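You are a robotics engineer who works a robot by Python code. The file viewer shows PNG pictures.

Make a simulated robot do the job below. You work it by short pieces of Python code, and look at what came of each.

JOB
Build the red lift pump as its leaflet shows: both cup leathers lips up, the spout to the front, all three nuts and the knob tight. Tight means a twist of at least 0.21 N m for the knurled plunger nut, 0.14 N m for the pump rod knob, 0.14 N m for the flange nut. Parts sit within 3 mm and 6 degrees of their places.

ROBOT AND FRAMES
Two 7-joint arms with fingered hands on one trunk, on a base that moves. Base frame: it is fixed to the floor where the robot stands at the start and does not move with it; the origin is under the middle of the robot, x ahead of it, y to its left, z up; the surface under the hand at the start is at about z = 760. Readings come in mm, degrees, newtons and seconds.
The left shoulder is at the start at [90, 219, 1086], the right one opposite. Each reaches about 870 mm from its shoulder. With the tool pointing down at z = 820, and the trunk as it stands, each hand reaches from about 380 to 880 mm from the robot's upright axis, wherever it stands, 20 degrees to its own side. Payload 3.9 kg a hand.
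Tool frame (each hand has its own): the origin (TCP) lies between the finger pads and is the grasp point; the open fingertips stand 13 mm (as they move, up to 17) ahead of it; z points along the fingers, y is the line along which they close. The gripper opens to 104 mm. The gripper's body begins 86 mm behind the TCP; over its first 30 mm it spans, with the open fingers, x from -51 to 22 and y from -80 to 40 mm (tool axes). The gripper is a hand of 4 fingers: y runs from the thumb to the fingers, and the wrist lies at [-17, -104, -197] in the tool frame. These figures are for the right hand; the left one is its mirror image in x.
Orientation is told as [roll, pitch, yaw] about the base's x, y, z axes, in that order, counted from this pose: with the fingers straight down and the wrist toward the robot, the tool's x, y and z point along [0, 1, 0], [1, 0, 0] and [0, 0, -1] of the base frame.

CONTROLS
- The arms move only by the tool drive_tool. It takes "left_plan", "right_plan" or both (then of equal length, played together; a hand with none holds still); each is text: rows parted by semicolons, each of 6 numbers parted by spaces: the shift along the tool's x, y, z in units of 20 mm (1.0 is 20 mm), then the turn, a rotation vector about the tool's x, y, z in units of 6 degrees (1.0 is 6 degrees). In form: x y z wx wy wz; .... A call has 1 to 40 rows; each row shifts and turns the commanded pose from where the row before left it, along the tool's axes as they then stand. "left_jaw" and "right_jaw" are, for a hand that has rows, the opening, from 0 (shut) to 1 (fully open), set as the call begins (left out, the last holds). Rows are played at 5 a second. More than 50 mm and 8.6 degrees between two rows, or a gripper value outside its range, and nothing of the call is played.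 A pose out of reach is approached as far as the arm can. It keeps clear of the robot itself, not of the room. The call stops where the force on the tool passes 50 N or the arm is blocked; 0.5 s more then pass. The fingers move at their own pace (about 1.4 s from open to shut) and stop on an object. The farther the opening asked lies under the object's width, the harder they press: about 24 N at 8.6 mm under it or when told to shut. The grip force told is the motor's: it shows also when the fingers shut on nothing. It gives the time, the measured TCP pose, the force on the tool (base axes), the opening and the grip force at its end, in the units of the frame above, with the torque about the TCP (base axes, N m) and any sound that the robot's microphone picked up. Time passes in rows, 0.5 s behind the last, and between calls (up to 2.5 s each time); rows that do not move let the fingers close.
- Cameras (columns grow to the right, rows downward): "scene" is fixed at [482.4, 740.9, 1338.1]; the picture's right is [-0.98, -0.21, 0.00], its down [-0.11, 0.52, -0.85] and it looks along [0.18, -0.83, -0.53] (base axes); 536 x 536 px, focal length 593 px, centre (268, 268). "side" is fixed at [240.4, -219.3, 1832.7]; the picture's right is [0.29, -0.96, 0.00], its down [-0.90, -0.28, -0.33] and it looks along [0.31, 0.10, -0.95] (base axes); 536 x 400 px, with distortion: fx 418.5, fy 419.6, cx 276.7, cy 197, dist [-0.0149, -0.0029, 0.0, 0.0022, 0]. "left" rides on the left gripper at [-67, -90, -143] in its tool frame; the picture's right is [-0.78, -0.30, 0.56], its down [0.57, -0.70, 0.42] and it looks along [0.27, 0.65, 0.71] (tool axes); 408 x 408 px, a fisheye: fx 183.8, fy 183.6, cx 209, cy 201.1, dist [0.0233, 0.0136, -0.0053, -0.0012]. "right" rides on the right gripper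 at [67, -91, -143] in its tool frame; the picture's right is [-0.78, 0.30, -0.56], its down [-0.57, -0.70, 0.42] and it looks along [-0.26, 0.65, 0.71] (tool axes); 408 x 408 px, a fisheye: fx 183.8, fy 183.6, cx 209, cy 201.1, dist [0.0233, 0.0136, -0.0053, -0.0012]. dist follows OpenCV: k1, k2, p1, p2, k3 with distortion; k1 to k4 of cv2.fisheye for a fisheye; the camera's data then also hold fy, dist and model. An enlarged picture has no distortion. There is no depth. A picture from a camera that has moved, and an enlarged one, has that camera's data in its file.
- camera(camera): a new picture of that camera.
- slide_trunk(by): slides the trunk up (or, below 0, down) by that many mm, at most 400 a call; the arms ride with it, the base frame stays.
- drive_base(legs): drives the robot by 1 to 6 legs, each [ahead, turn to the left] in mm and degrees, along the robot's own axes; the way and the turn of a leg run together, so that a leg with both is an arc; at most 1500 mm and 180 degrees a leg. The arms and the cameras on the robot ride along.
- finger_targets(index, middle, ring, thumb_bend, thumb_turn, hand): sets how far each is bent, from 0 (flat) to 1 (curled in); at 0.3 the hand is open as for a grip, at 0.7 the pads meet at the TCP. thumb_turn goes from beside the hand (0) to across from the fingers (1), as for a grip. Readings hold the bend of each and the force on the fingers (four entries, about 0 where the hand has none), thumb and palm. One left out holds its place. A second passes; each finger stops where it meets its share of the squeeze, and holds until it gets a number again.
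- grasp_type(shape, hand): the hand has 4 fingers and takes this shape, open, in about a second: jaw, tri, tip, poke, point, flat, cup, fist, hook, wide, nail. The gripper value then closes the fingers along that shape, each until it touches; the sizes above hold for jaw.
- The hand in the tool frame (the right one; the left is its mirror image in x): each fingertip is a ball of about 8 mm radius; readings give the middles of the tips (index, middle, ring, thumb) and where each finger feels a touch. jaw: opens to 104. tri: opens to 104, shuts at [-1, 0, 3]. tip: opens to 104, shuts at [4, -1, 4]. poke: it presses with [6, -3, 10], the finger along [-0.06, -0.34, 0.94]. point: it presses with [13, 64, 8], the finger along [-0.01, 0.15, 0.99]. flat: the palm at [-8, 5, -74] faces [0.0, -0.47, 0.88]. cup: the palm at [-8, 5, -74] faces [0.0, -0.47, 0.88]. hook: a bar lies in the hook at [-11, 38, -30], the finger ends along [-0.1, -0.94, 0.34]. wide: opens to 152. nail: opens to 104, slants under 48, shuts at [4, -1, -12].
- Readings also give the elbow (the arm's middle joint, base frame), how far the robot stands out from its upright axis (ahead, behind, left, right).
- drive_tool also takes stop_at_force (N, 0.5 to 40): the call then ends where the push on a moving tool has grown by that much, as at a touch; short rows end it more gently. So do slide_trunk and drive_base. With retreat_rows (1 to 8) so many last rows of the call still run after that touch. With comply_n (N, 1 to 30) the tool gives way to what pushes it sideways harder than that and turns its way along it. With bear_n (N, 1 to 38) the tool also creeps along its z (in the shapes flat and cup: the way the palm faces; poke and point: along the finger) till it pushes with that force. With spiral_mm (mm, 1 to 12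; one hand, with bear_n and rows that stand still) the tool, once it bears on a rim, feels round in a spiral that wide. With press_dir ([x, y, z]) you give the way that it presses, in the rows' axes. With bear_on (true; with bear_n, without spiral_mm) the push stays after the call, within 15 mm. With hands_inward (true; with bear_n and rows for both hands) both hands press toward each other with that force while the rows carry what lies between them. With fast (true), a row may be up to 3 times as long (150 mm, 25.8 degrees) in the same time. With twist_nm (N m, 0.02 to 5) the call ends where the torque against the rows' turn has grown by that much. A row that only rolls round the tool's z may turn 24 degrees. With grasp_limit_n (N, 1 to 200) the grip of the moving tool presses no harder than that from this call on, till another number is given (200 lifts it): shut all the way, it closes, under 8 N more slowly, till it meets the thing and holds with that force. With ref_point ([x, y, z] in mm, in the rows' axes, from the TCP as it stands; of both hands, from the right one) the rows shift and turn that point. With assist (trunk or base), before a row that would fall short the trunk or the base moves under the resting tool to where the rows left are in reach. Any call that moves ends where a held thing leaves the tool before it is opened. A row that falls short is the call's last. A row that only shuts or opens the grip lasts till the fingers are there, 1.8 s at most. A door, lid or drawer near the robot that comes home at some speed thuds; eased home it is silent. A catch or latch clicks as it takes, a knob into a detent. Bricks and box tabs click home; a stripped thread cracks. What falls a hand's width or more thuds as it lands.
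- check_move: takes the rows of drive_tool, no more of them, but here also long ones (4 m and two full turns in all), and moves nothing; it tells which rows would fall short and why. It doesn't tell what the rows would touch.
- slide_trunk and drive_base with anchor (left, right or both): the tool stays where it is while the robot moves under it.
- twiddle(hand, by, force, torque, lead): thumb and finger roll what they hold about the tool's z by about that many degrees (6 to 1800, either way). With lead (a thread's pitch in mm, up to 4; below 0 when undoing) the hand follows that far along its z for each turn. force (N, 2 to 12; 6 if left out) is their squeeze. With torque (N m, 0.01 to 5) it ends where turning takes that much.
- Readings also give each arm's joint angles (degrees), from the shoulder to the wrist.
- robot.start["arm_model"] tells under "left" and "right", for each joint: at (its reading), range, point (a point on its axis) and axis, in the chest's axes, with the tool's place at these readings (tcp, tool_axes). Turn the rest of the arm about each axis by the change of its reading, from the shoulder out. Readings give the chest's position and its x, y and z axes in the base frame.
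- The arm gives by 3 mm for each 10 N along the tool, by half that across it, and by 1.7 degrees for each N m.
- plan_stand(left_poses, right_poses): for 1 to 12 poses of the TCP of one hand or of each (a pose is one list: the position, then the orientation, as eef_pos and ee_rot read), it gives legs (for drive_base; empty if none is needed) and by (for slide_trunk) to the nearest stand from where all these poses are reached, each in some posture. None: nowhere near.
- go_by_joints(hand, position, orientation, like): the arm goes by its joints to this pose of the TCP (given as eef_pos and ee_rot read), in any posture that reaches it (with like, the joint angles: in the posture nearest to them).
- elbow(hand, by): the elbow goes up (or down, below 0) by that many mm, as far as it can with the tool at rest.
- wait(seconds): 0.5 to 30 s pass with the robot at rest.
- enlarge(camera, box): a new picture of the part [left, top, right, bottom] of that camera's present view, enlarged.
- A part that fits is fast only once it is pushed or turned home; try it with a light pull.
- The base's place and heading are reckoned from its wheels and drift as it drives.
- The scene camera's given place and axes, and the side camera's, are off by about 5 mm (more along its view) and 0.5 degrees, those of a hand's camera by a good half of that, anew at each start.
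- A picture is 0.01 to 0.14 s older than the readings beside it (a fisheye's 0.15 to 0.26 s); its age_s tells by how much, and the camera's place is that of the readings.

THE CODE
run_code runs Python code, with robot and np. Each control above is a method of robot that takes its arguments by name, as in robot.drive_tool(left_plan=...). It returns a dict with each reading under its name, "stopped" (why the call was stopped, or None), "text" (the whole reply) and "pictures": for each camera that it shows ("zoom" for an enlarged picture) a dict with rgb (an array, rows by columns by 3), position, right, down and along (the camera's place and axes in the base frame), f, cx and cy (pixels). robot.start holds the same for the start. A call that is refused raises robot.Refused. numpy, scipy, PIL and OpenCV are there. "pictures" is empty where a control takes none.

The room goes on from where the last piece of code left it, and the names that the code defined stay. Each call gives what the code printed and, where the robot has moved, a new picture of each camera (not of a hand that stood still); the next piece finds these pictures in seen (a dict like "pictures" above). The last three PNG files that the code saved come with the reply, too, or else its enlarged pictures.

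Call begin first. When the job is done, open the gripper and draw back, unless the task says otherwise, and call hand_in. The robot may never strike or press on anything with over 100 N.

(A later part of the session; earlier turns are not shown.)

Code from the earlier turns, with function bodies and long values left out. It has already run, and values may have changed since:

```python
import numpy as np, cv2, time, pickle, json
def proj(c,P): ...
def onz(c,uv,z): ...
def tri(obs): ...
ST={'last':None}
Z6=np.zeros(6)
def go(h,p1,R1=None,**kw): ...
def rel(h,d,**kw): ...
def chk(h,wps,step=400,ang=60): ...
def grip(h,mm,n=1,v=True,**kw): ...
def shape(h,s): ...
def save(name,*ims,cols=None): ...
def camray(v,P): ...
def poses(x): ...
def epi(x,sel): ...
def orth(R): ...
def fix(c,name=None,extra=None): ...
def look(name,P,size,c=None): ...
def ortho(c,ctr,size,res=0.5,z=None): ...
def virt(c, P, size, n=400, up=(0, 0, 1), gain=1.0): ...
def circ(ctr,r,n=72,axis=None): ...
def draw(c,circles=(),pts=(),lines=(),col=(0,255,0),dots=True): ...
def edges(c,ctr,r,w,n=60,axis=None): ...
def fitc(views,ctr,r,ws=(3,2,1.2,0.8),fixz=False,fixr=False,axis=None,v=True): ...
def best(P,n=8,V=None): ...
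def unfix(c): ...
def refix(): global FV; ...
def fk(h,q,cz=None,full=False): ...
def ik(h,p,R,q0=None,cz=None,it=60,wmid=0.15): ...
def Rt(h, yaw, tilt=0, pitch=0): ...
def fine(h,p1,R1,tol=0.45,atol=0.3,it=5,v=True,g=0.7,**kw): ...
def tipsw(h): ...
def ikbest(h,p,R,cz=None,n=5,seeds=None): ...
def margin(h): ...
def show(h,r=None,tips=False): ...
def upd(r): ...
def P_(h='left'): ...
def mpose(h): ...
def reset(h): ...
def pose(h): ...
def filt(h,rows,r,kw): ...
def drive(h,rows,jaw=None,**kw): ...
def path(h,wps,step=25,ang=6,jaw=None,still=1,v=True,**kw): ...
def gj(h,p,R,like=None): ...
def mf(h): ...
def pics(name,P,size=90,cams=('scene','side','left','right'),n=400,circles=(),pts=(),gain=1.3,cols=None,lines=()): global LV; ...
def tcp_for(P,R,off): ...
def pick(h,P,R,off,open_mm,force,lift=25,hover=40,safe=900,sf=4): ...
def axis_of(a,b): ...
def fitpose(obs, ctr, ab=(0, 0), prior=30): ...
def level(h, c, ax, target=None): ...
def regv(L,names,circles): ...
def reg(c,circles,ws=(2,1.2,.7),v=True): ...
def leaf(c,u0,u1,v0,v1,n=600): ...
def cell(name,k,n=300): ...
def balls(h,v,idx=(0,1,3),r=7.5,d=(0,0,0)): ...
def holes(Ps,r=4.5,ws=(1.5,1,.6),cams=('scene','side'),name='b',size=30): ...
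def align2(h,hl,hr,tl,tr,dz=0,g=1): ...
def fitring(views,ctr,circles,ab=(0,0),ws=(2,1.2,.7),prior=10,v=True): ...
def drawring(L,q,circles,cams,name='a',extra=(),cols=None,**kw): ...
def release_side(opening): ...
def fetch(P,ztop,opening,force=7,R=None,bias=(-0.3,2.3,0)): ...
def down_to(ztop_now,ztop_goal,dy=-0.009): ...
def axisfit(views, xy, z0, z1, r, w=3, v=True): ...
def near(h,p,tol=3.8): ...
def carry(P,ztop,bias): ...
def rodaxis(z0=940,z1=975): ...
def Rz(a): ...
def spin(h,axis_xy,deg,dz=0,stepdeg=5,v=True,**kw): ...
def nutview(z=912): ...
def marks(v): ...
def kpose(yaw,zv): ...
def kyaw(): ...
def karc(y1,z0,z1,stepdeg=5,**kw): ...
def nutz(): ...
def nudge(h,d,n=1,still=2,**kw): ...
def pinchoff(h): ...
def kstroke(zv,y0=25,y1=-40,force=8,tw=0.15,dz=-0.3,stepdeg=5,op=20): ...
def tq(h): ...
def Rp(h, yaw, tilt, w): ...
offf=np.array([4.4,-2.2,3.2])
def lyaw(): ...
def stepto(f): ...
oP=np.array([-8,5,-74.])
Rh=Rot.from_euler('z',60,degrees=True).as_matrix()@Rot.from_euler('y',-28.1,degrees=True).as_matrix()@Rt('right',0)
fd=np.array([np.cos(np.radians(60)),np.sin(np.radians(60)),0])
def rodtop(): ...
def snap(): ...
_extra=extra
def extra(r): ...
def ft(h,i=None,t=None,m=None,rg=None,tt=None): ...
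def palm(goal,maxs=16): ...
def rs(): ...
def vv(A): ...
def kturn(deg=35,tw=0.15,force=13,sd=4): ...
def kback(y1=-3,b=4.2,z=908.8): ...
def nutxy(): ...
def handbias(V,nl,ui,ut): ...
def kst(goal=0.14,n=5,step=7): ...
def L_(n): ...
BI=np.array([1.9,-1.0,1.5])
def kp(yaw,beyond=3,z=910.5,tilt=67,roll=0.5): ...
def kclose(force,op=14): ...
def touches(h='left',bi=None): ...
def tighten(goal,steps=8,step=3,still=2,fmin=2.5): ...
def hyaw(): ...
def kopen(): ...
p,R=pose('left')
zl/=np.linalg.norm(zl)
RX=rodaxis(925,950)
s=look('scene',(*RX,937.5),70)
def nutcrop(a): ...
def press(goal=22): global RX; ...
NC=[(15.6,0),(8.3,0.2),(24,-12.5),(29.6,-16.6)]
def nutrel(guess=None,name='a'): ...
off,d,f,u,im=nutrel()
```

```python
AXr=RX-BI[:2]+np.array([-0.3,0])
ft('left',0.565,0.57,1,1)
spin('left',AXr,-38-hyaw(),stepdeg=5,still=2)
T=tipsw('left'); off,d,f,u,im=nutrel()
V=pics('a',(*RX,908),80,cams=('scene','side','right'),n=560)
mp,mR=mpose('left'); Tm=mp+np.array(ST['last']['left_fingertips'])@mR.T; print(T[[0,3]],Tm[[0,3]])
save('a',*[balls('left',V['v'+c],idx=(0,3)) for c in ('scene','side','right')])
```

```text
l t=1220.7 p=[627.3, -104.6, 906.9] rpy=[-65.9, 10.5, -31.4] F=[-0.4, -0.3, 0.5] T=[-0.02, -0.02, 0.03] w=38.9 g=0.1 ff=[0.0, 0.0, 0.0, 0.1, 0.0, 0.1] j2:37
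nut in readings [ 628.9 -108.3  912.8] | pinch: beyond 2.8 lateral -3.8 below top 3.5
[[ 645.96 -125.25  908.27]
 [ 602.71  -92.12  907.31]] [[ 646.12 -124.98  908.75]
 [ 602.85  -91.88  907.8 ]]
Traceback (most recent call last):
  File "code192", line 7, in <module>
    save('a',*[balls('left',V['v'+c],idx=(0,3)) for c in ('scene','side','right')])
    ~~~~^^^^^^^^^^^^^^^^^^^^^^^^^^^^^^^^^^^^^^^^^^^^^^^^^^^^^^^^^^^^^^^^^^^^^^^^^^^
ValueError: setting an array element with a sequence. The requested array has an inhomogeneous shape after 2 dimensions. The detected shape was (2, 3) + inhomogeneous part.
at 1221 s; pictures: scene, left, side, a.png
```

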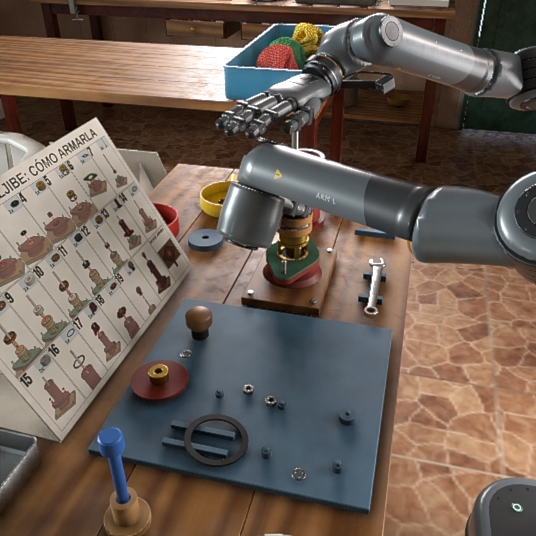

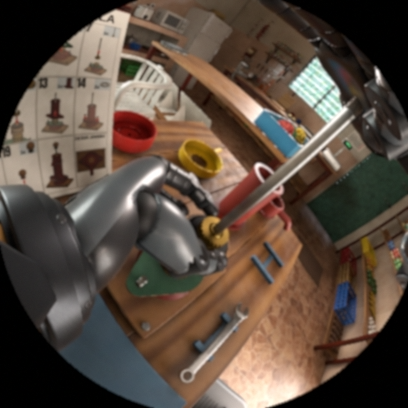

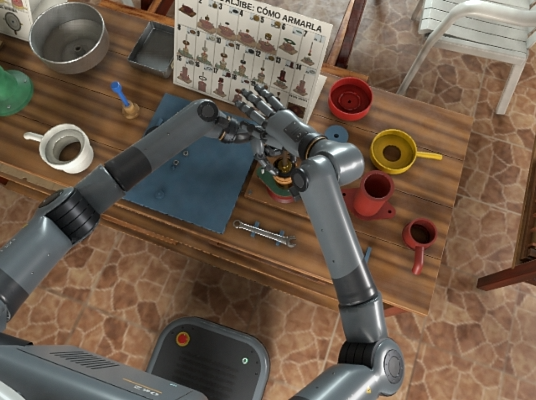

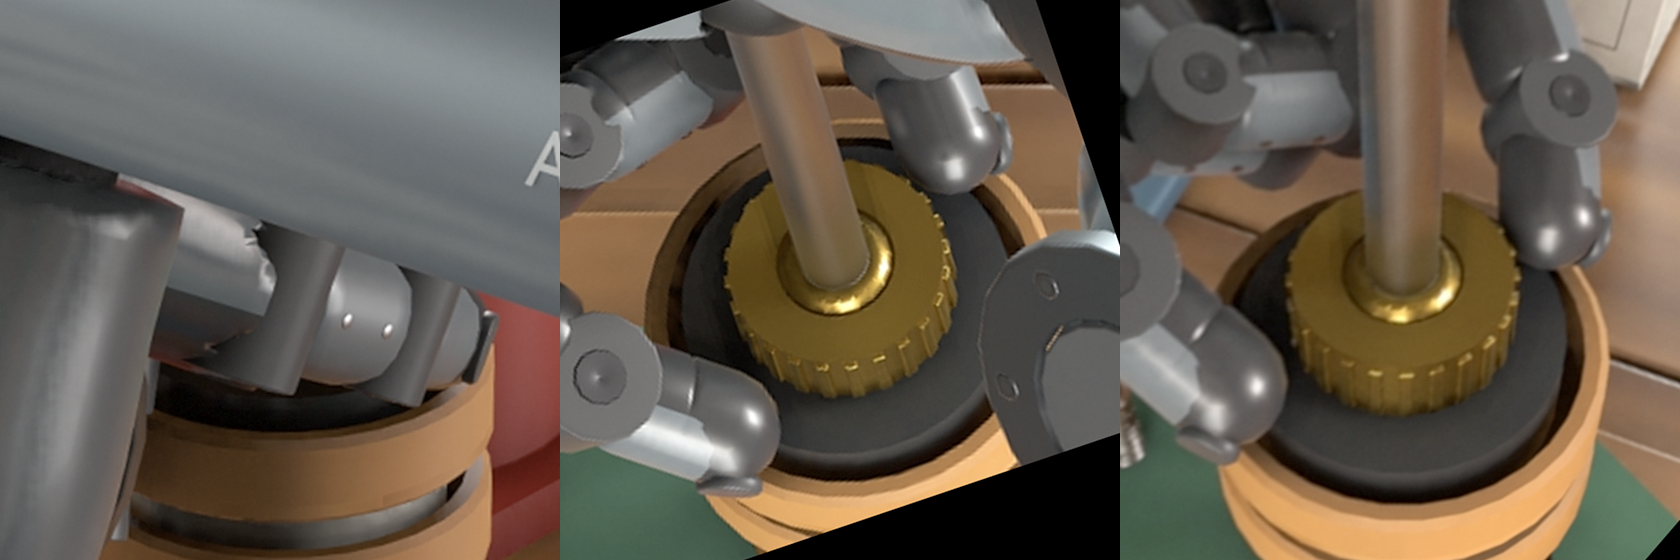

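```python
print(tri([(V['vscene'],(485,348)),(V['vside'],(732-560,487))]))
for z in (907,909,911,913): print(z,onz(V['vside'],(724-560,428),z),proj(V['vscene'],onz(V['vside'],(724-560,428),z)[None]), onz(V['vside'],(948-560,143),z))
save('a',*[draw(V['v'+c],balls('left',V['v'+c],idx=(0,3))) for c in ('scene','side')])
```

```text
(array([595.93, -92.92, 907.74]), [0.45, 0.45])
907 [605.71 -91.62 907.  ] [[411.67 350.34]] [ 648.19 -123.87  907.  ]
909 [604.92 -91.9  909.  ] [[417.62 337.18]] [ 647.31 -124.08  909.  ]
911 [604.14 -92.17 911.  ] [[423.58 324.  ]] [ 646.43 -124.29  911.  ]
913 [603.36 -92.45 913.  ] [[429.54 310.79]] [ 645.56 -124.49  913.  ]
at 1221 s; pictures: a.png
```

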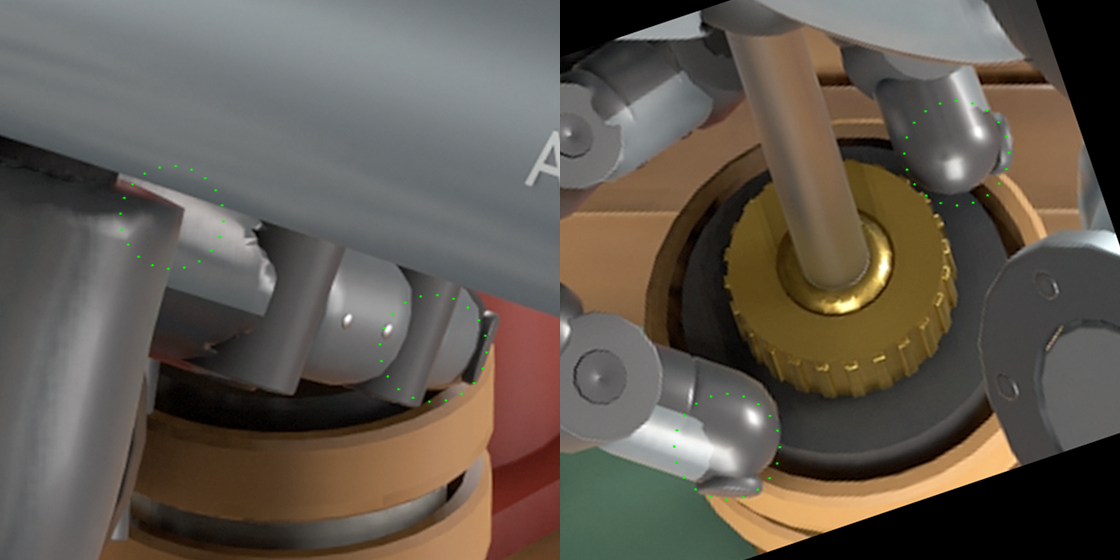

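```python
def kplace(b=4.5,below=4.8,v=False):
    global AXr
    off,d,f,u,im=nutrel()
    cb,cl,cz=d@f-2.0,d@u+2.3,-d[2]+1.0
    mv=f*(b-cb)-u*cl+np.array([0,0,cz-below]); assert np.linalg.norm(mv)<8
    nudge('left',mv,n=2,still=2)
    p,R=pose('left'); AXr=(p+R@np.array([-4.0,-1.2,3.4])-f*b)[:2]
    return im
def kq(force=9,op=18,deg=35,tw=0.25,sd=4):
    r=grip('left',op,n=3,v=False,grasp_limit_n=force); T=np.array(r['left_fingertips']); print('  grip d',np.linalg.norm(T[0]-T[3]).round(1),r['left_finger_force'],r['left_finger forces'],mf('left'),r['left_torque'][2])
    r=spin('left',AXr,-deg,dz=-0.004*deg,stepdeg=sd,v=False,still=1,twist_nm=tw)
    T=np.array(r['left_fingertips']); F=np.array(r['left_contact_force']); dd=(pose('left')[0][:2]-AXr)/1000; t=r['left_torque'][2]+dd[0]*F[1]-dd[1]*F[0]
    print(f"yaw={hyaw():.0f} T={t:.3f} F={F} d={np.linalg.norm(T[0]-T[3]):.1f} g={r['left_finger_force']} {r['left_finger forces']} FR={r['right_contact_force']} TR={r['right_torque'][2]} {margin('left')} {r['stopped']}")
    st=r['stopped']
    ft('left',0.555,0.56,1,1)
    return t,st
def kret(y=-3):
    spin('left',AXr,y-hyaw(),dz=0.1,stepdeg=5,v=False,still=2)
def knurl():
    d=look('side',(*RX,910),70); return virt(d,(*RX,910),50,350,gain=1.4)
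kret(); im=kplace(); k0=knurl()
t,st=kq(); k1=knurl(); print(ST['last']['left_elbow'])
save('a',im,k0,k1)
```

```text
nut in readings [ 628.5 -106.2  912.3] | pinch: beyond 2.9 lateral -5.3 below top 2.7
  grip d 42.1 9.0 [6.2, 0.0, 0.0, 0.1, 8.0, 0.0] [-0.78, -0.66, 0.05] 0.02
  >> stops so far: 2, the hardest at 79 N | stopped in row 10 (right hand): the force on the tool passed its limit at 79 N (the readings are from after the stop); the commanded pose is now the measured one
yaw=-38 T=-0.125 F=[ 1.2 -0.1  2. ] d=35.4 g=9.0 [3.8, 0.0, 0.0, 0.1, 4.3, 0.0] FR=[-1.1, -1.6, 4.9] TR=0.0 j2:38 stopped in row 10 (right hand): the force on the tool passed its limit at 79 N (the readings are from after the stop); the commanded pose is now the measured one
  >> stops so far: 2, the hardest at 79 N
[340.7, 231.9, 1087.5]
at 1230 s; hardest force stop 79 N; pictures: scene, right, left, side, a.png
```

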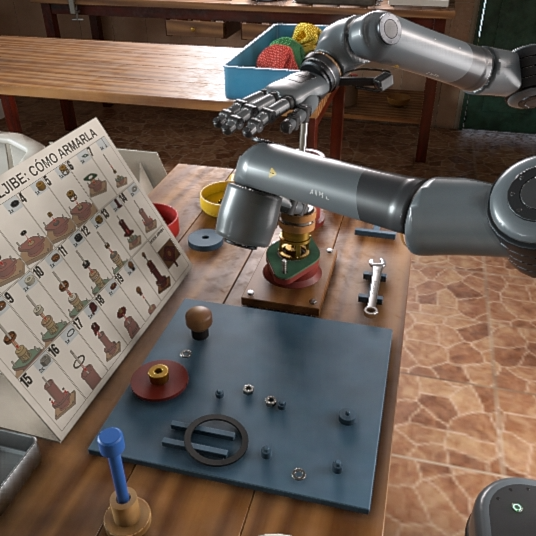

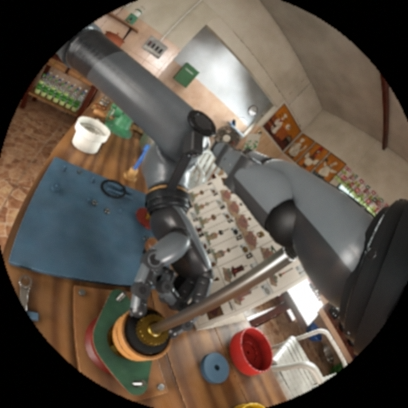

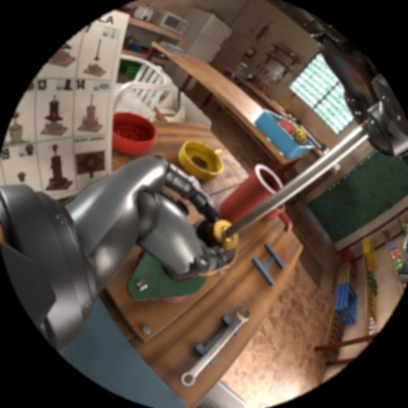

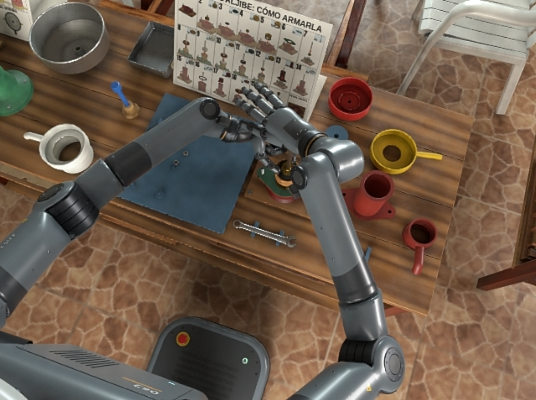

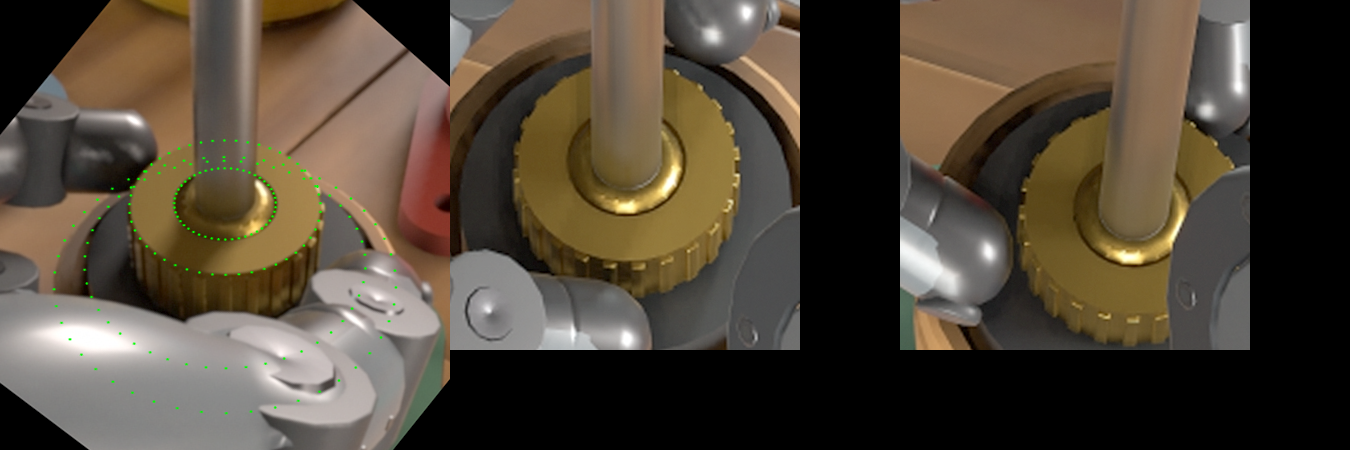

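```python
def extra(r):
    return [e for e in _extra(r) if not e.startswith('stops so far: 2,')]
reset('left'); reset('right'); show('left'); show('right')
p,R=pose('left'); zl=R[:,2].copy(); zl[2]=0; zl/=np.linalg.norm(zl)
path('left',[(p-zl*25+[0,0,4],R),(p-zl*70+[0,0,10],R)],step=8,v=False)
path('left',[(p-zl*150+[0,0,25],R),((560,230,920),kp(-10)[1])],step=25,v=False); show('right')
V=pics('a',(*RX,880),130,cams=('scene','side','right'),n=500); V2=pics('b',(615,-118,1050),110,cams=('scene','right','left'),n=450)
```

```text
l t=1229.9 p=[629.8, -106.9, 905.7] rpy=[-66.0, 10.4, -31.4] F=[2.3, 0.5, 3.3] T=[0.05, 0.05, -0.06] w=30.8 g=0.0 ff=[0.1, 0.0, 0.0, 0.0, 0.1, 0.1] j2:38
r t=1229.9 p=[647.2, -63.6, 1002.9] rpy=[-1.2, -26.7, 60.3] F=[-0.4, 1.7, 5.4] T=[-0.37, 0.19, 0.0] w=95.9 g=0.1 ff=[0.1, 0.0, 0.1, 0.0, 0.1, 6.6] j4:44
  >> left hand out of reach, approached as far as the arm can: row 9 (row 9: the arm is stretched; short by 8.0 mm and 0.0 degrees)
  >> left hand out of reach, approached as far as the arm can: row 1 (row 1: the arm is stretched; short by 22.0 mm and 0.0 degrees)
r t=1233.2 p=[647.2, -63.8, 1002.8] rpy=[-1.4, -26.6, 60.4] F=[0.8, 0.6, 7.2] T=[-0.44, 0.25, 0.05] w=95.9 g=0.1 ff=[0.0, 0.0, 0.0, 0.0, 0.2, 7.3] j4:44
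at 1233 s; pictures: scene, left, side, a.png, b.png
```

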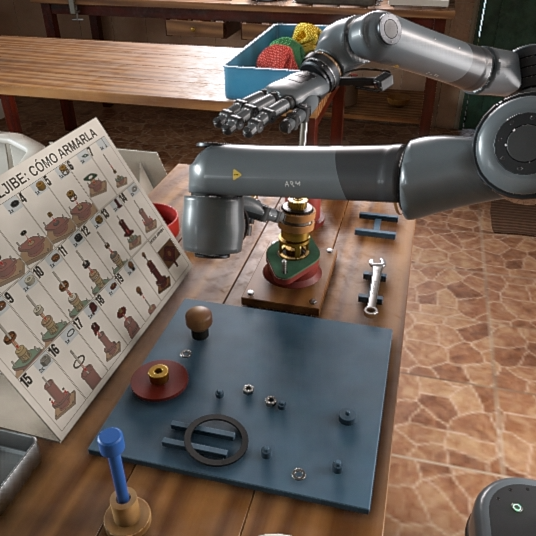

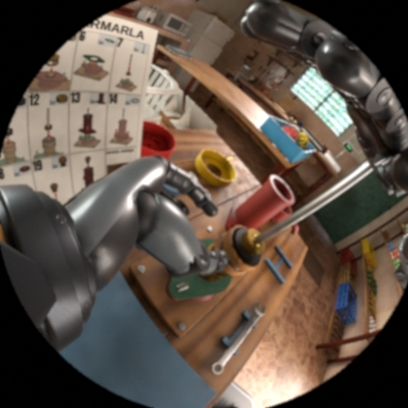

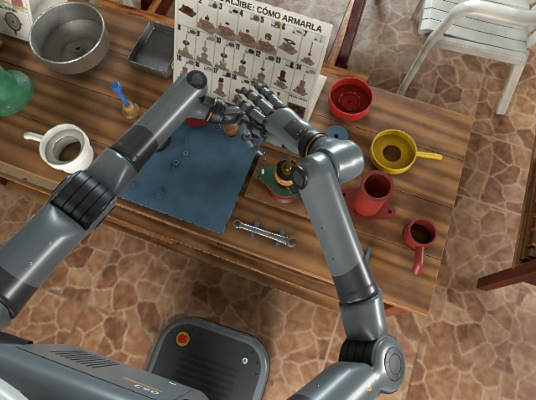

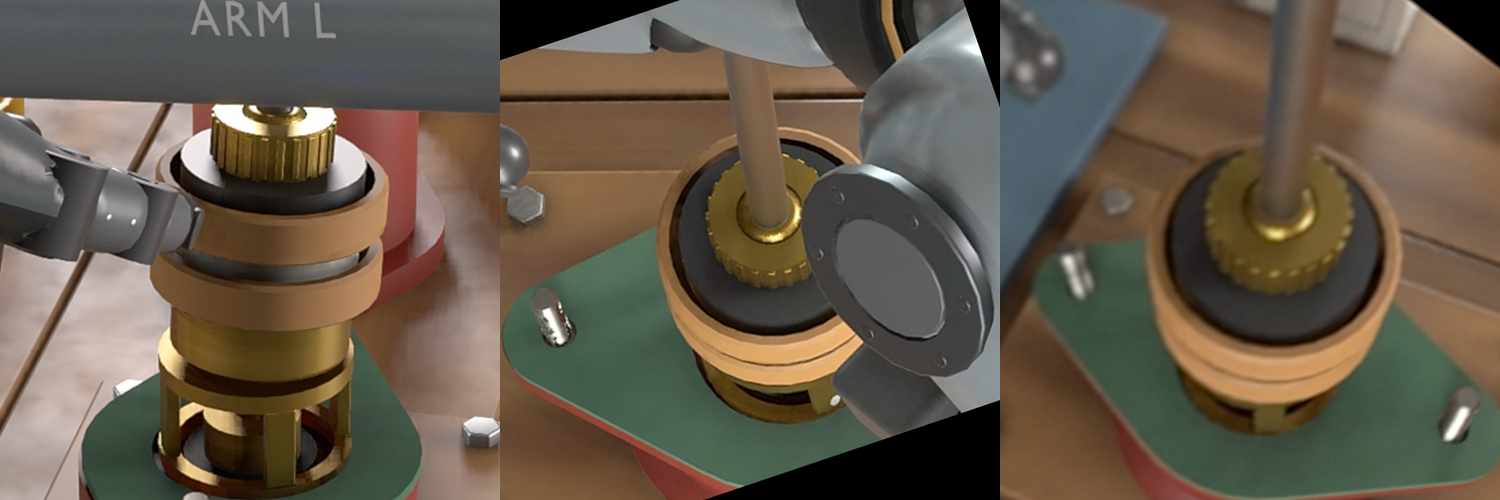

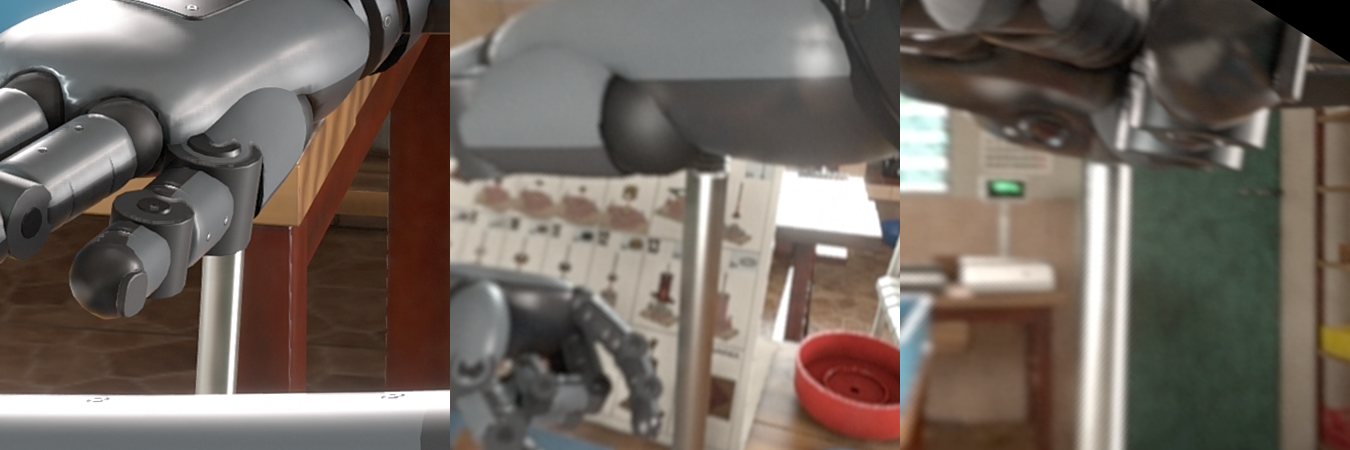

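```python
reset('left'); p,R=pose('left'); print(p)
path('left',[((645,0,918),kp(-20)[1]),((610,100,918),kp(-8)[1]),((560,230,920),kp(-5)[1])],step=20)
print(ST['last']['left_joint angles']); show('right')
def leanaxis(N0,T0):
    out=[]
    for P in (N0,T0):
        V=[look('scene',P,70),look('right',P,60)]; xy=np.array(P[:2],float)
        for w in (6,2): xy=axisfit(V,xy,P[2]-5,P[2]+5,5,w=w,v=False)
        out.append(np.r_[xy,P[2]])
    return out
a,b=leanaxis((620,-116,940),(614,-124,1035)); ax=(b-a)/np.linalg.norm(b-a); print(a,b,np.degrees(np.arccos(ax[2])),'foot',a+ax*(848-940)/ax[2],'top',a+ax*(1083-940)/ax[2])
V=pics('a',(*RX,870),130,cams=('scene','side','right'),n=500)
```

```text
[662.4 -60.7 913.5]
l t=1237.9 p=[556.8, 229.9, 923.7] rpy=[-65.6, 10.4, 1.7] F=[1.2, 0.6, 0.1] T=[0.01, 0.03, 0.01] w=40.1 g=0.1 ff=[0.0, 0.0, 0.0, 0.0, 0.1, 0.0] j4:41
[1.9, 33.4, 4.4, 103.3, 83.5, -61.9, 29.8]
r t=1237.9 p=[647.0, -63.7, 1002.8] rpy=[-1.4, -26.6, 60.4] F=[0.9, 0.3, 5.5] T=[-0.42, 0.23, 0.04] w=95.9 g=0.2 ff=[0.0, 0.0, 0.0, 0.0, 0.2, 7.1] j4:44
[ 621.15 -118.47  940.  ] [ 616.56 -123.86 1035.  ] 4.26352880272773 foot [ 625.59 -113.24  848.  ] top [ 614.24 -126.59 1083.  ]
at 1238 s; pictures: scene, left, side, a.png
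```

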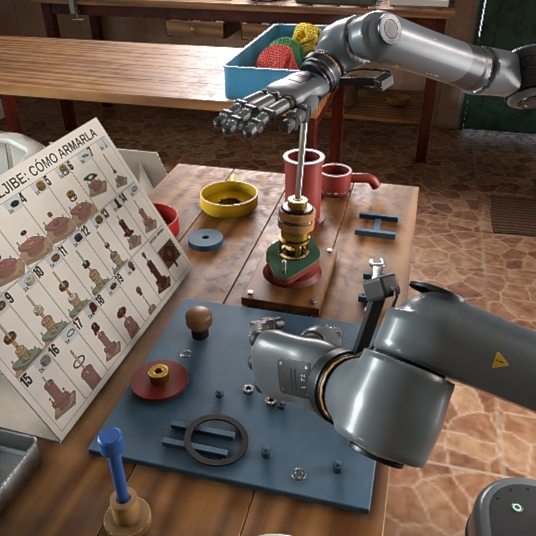

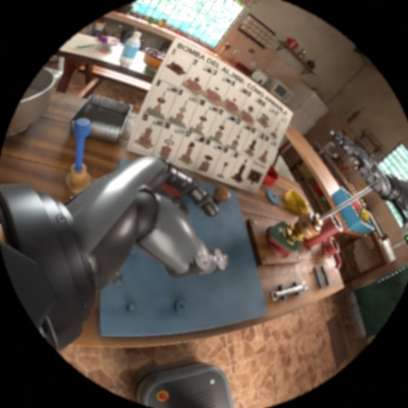

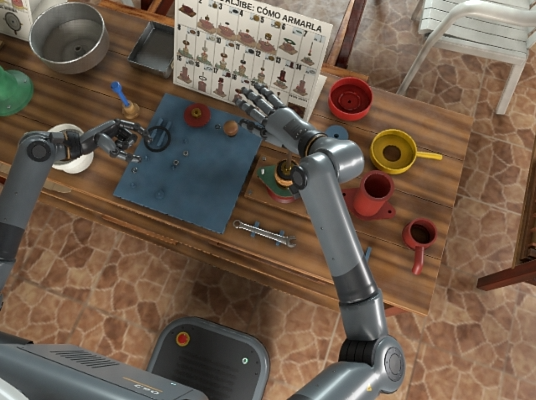

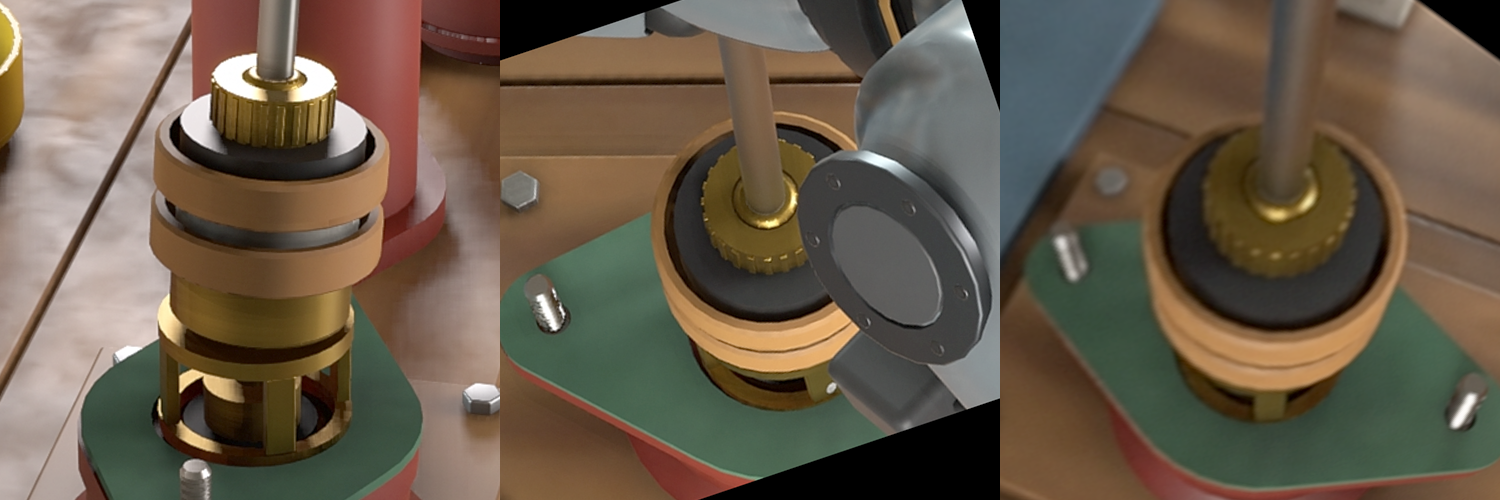

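```python
nudge('right',(6,7,0),n=5,still=2); show('right')
a,b=leanaxis((623,-115,940),(621,-118,1035)); ax=(b-a)/np.linalg.norm(b-a); ft_=a+ax*(848-940)/ax[2]; tp_=a+ax*(1083-940)/ax[2]; print(np.degrees(np.arccos(ax[2])),ft_,tp_)
mv=ft_-tp_; mv[2]=1; assert np.linalg.norm(mv)<14
nudge('right',mv,n=5,still=2); show('right')
nudge('right',(0,0,16),n=6,still=3); show('right')
RX=np.array([626,-112.]); RX=rodaxis(925,950); RX=rodaxis(925,950); print(rodtop())
V=pics('a',(*RX,870),130,cams=('scene','side','right'),n=500)
```

```text
r t=1239.5 p=[653.1, -57.8, 1001.7] rpy=[-1.3, -27.1, 60.4] F=[-0.4, -0.6, 4.1] T=[-0.13, 0.03, 0.05] w=95.9 g=0.2 ff=[0.0, 0.0, 0.1, 0.0, 0.1, 3.8] j4:45
5.938085840050621 [628.87 -99.79 848.  ] [ 625.1  -123.94 1083.  ]
Traceback (most recent call last):
  File "code197", line 3, in <module>
    mv=ft_-tp_; mv[2]=1; assert np.linalg.norm(mv)<14
                                ^^^^^^^^^^^^^^^^^^^^^
AssertionError
at 1240 s; pictures: scene, right, side, 2586_zoom.png, 2588_zoom.png, 2590_zoom.png
```

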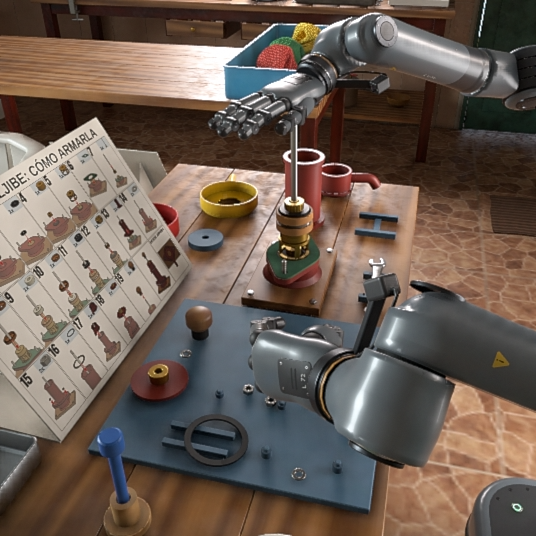

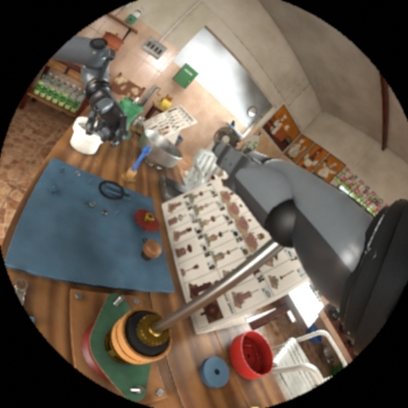

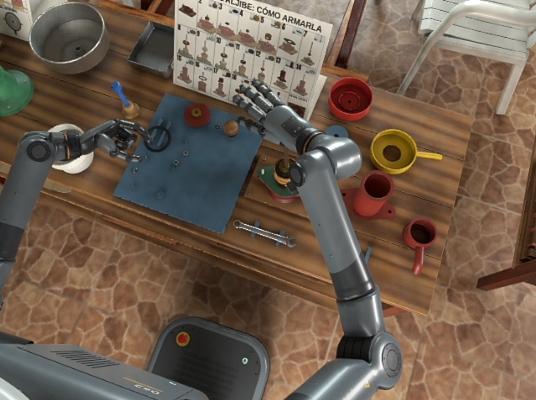

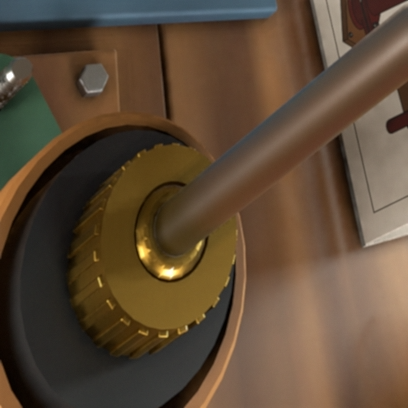

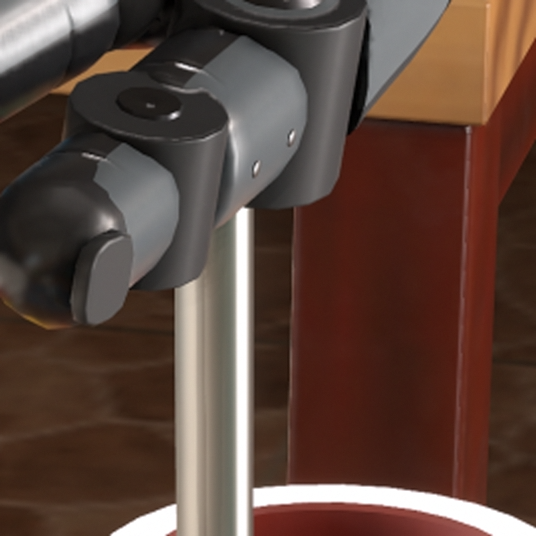

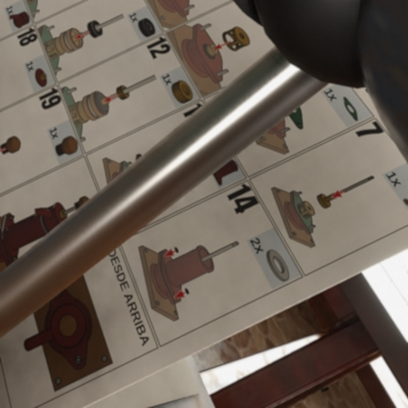

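```python
RX=np.array([627,-109.5]); RX=rodaxis(925,950); print(rodtop())
nudge('right',(0,0,18),n=6,still=3); show('right')
RX=rodaxis(925,950); print(rodtop(),nutz()[0])
s=look('scene',(*RX,937.5),70); save('b',nutcrop(L_(2381)),nutcrop(s['rgb']))
V=pics('a',(*RX,870),130,cams=('scene','side','right'),n=500)
```

```text
axis [ 627.72 -111.37] [-0.4  2. ]
[ 628.91 -107.9 ]
r t=1241.4 p=[653.8, -58.0, 1018.0] rpy=[-1.1, -27.4, 60.3] F=[-0.7, -0.4, -0.3] T=[-0.04, 0.0, 0.01] w=95.9 g=0.0 ff=[0.0, 0.0, 0.0, 0.1, 0.1, 0.0] j4:45
axis [ 626.41 -113.56] [1.65 1.75]
[ 626.17 -112.43] 901.7
at 1241 s; pictures: scene, right, side, b.png, a.png
```

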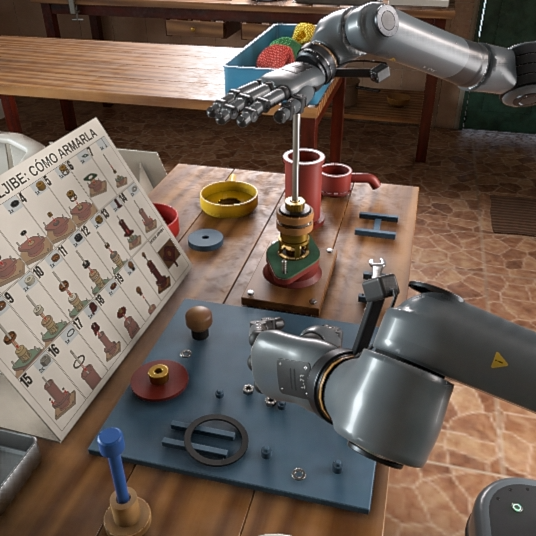

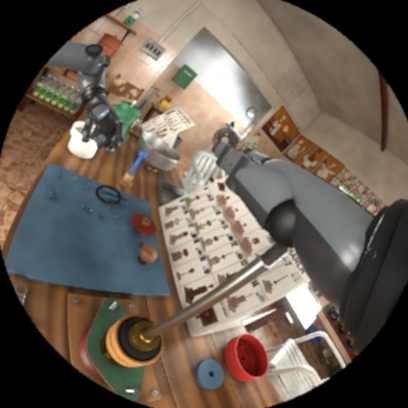

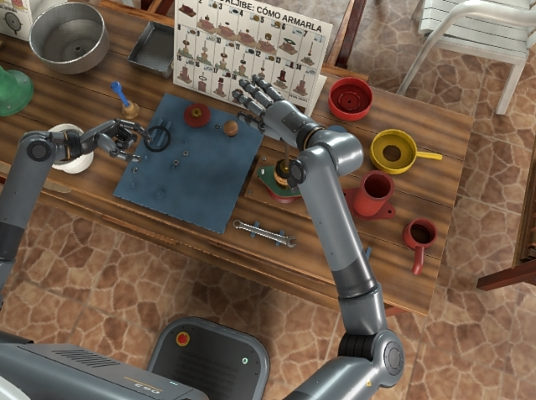

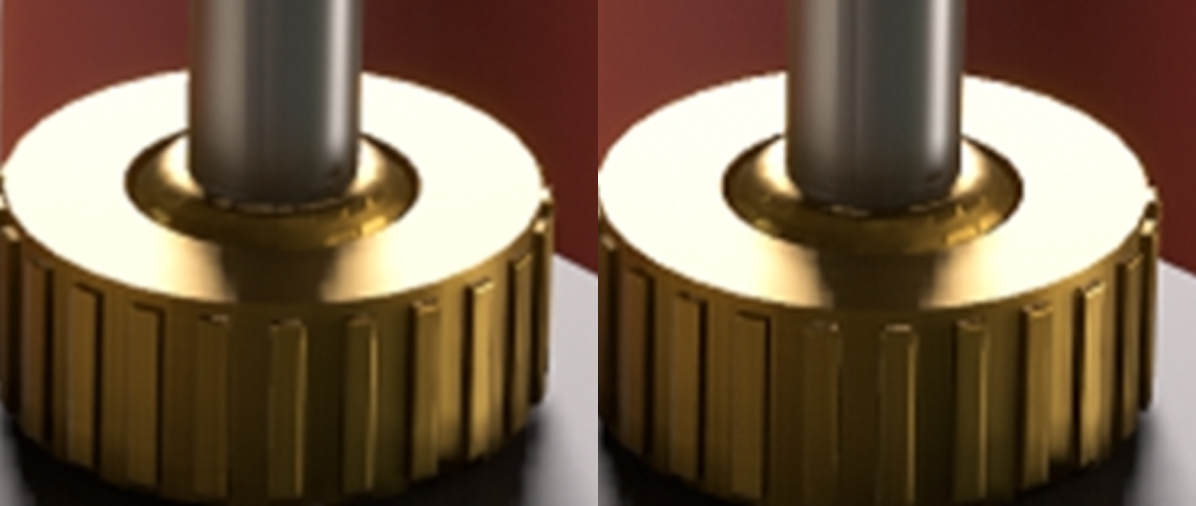

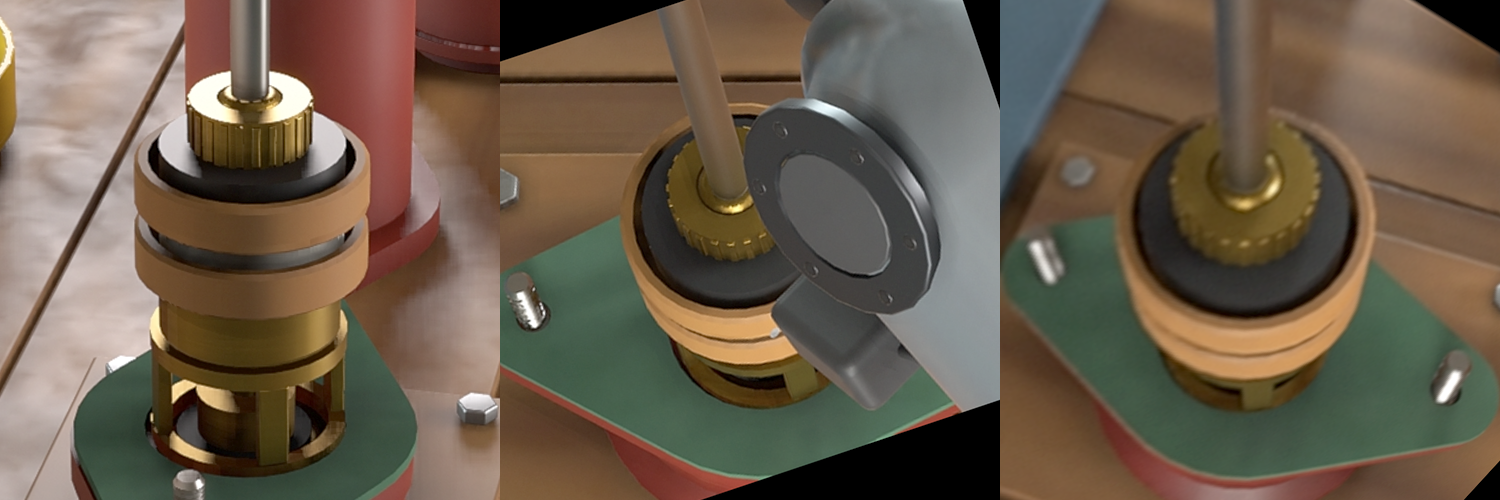

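```python
RX=np.array([626.4,-113.5])
rel('right',(0,0,45),step=12,v=False)
p,R=pose('right'); go('right',(620,-250,1100),R,step=25,v=False)
shape('right','tip'); grip('right',68,v=False,grasp_limit_n=10)
Rf=Rp('right',-55,68,44); zf=Rf[:,2].copy(); zf[2]=0; zf/=np.linalg.norm(zf)
FT=tcp_for((*RX,857),Rf,offf)
w=[((590,-260,1080),Rf),(FT-zf*90+[0,-30,120],Rf),(FT-zf*70+[0,0,30],Rf)]
print(chk('right',w+[(FT,Rf)]))
path('right',w,step=25,ang=7)
print(ST['last']['right_joint angles'],ST['last']['right_elbow'])
RX=rodaxis(925,950); rodaxis(1020,1055)
```

```text
every row is in reach
right fingertips at the last pose, as now bent (base frame): [[652.0, -149.0, 856.0], [581.0, -139.0, 861.0], [566.0, -142.0, 847.0], [604.0, -79.0, 858.0]]
r t=1253.5 p=[563.8, -156.2, 882.7] rpy=[67.7, 7.3, -59.7] F=[-0.1, 0.5, -0.1] T=[0.0, -0.01, -0.01] w=72.7 g=0.1 ff=[0.0, 0.0, 0.1, 0.0, 0.0, 0.0] j7:30
[-12.9, 13.1, -26.6, 105.9, -47.2, -37.2, 142.4] [28.7, -279.2, 940.7]
axis [ 626.41 -113.55] [-0.    0.05]
axis [ 626.37 -113.92] [0.1  0.35]
at 1254 s; pictures: scene, right, side, 2629_zoom.png, 2631_zoom.png, 2633_zoom.png
```

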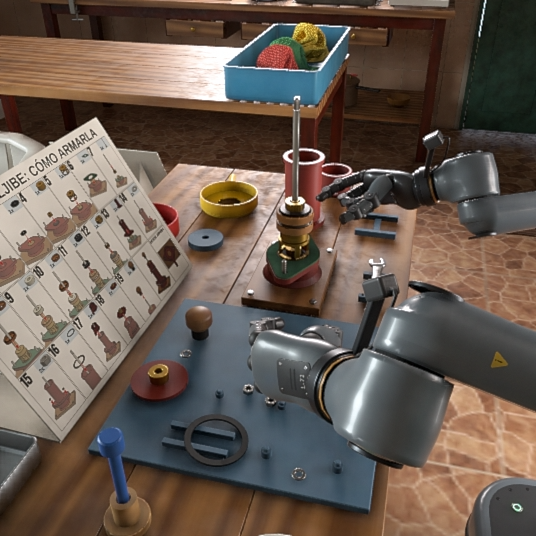

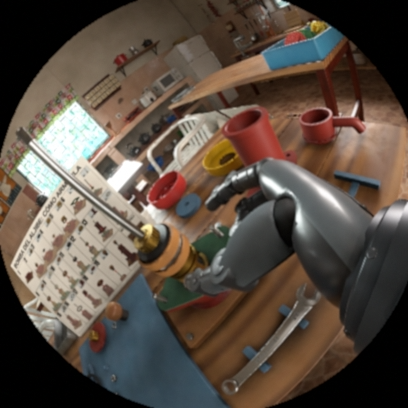

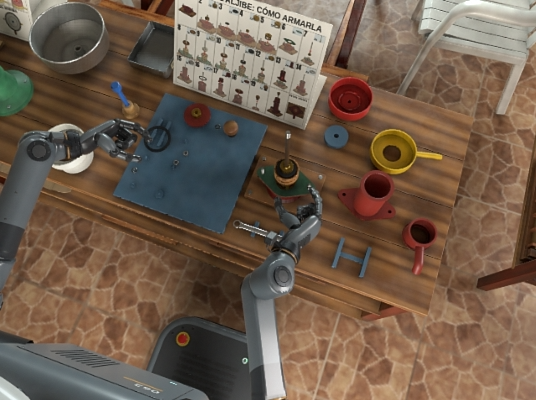

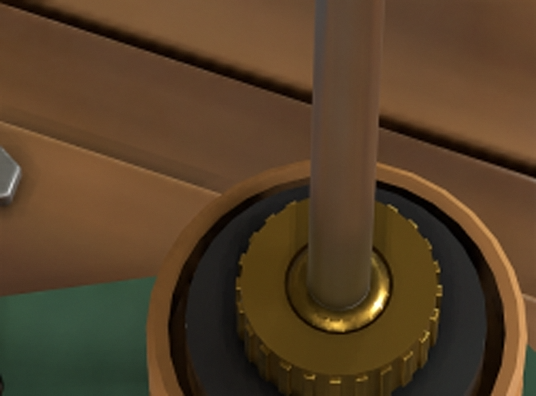

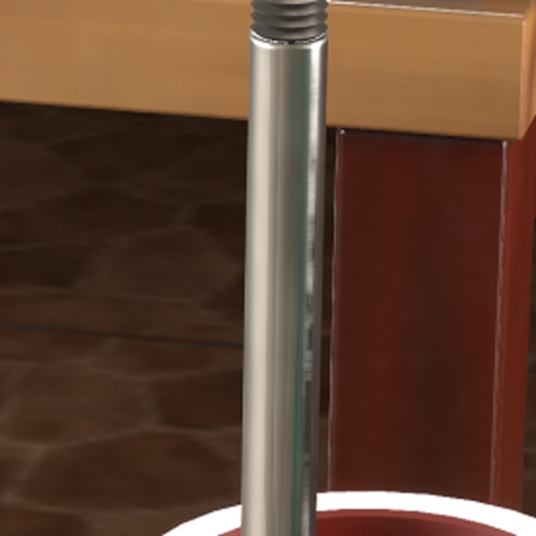

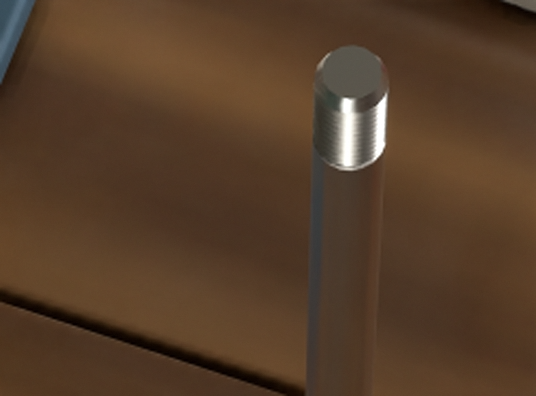

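```python
ft('right',0.46,0.46,1,1,1)
FT=tcp_for((*RX,857.3),Rf,offf)
path('right',[(FT-zf*35+[0,0,3],Rf),(FT+zf*3.3,Rf)],step=6,stop_at_force=2,still=2)
r=ft('right',0.485,0.485); show('right',tips=True); print(pinchoff('right'), np.linalg.norm(tipsw('right')[[0,3],:2]-RX,axis=1))
V=pics('a',(*RX,858),110,cams=('scene','side'),n=660)
save('a',*[draw(V['v'+c],balls('right',V['v'+c],idx=(0,3))) for c in ('scene','side')])
```

```text
r t=1258.8 p=[625.3, -116.3, 854.4] rpy=[67.0, 7.4, -59.8] F=[-0.3, -0.2, 0.8] T=[0.0, -0.02, -0.01] w=65.5 g=0.0 ff=[0.0, 0.0, 0.1, 0.1, 0.0, 0.0] j7:22
r t=1259.7 p=[625.5, -116.2, 854.3] rpy=[67.0, 7.4, -59.8] F=[0.5, 1.1, -0.6] T=[0.0, -0.04, -0.01] w=61.6 g=0.0 ff=[0.0, 0.0, 0.0, 0.0, 0.1, 0.1] j7:22
   tips=[[9.8, 36.7, 5.3], [-10.8, -6.7, -55.5], [-29.4, -10.0, -60.9], [-1.0, -38.9, 1.8]] bend=[0.47, 1.0, 1.0, 0.47, 1.0]
(3.1, array([856.4, 857.7])) [39.61 37.07]
at 1260 s; pictures: scene, right, side, a.png
```

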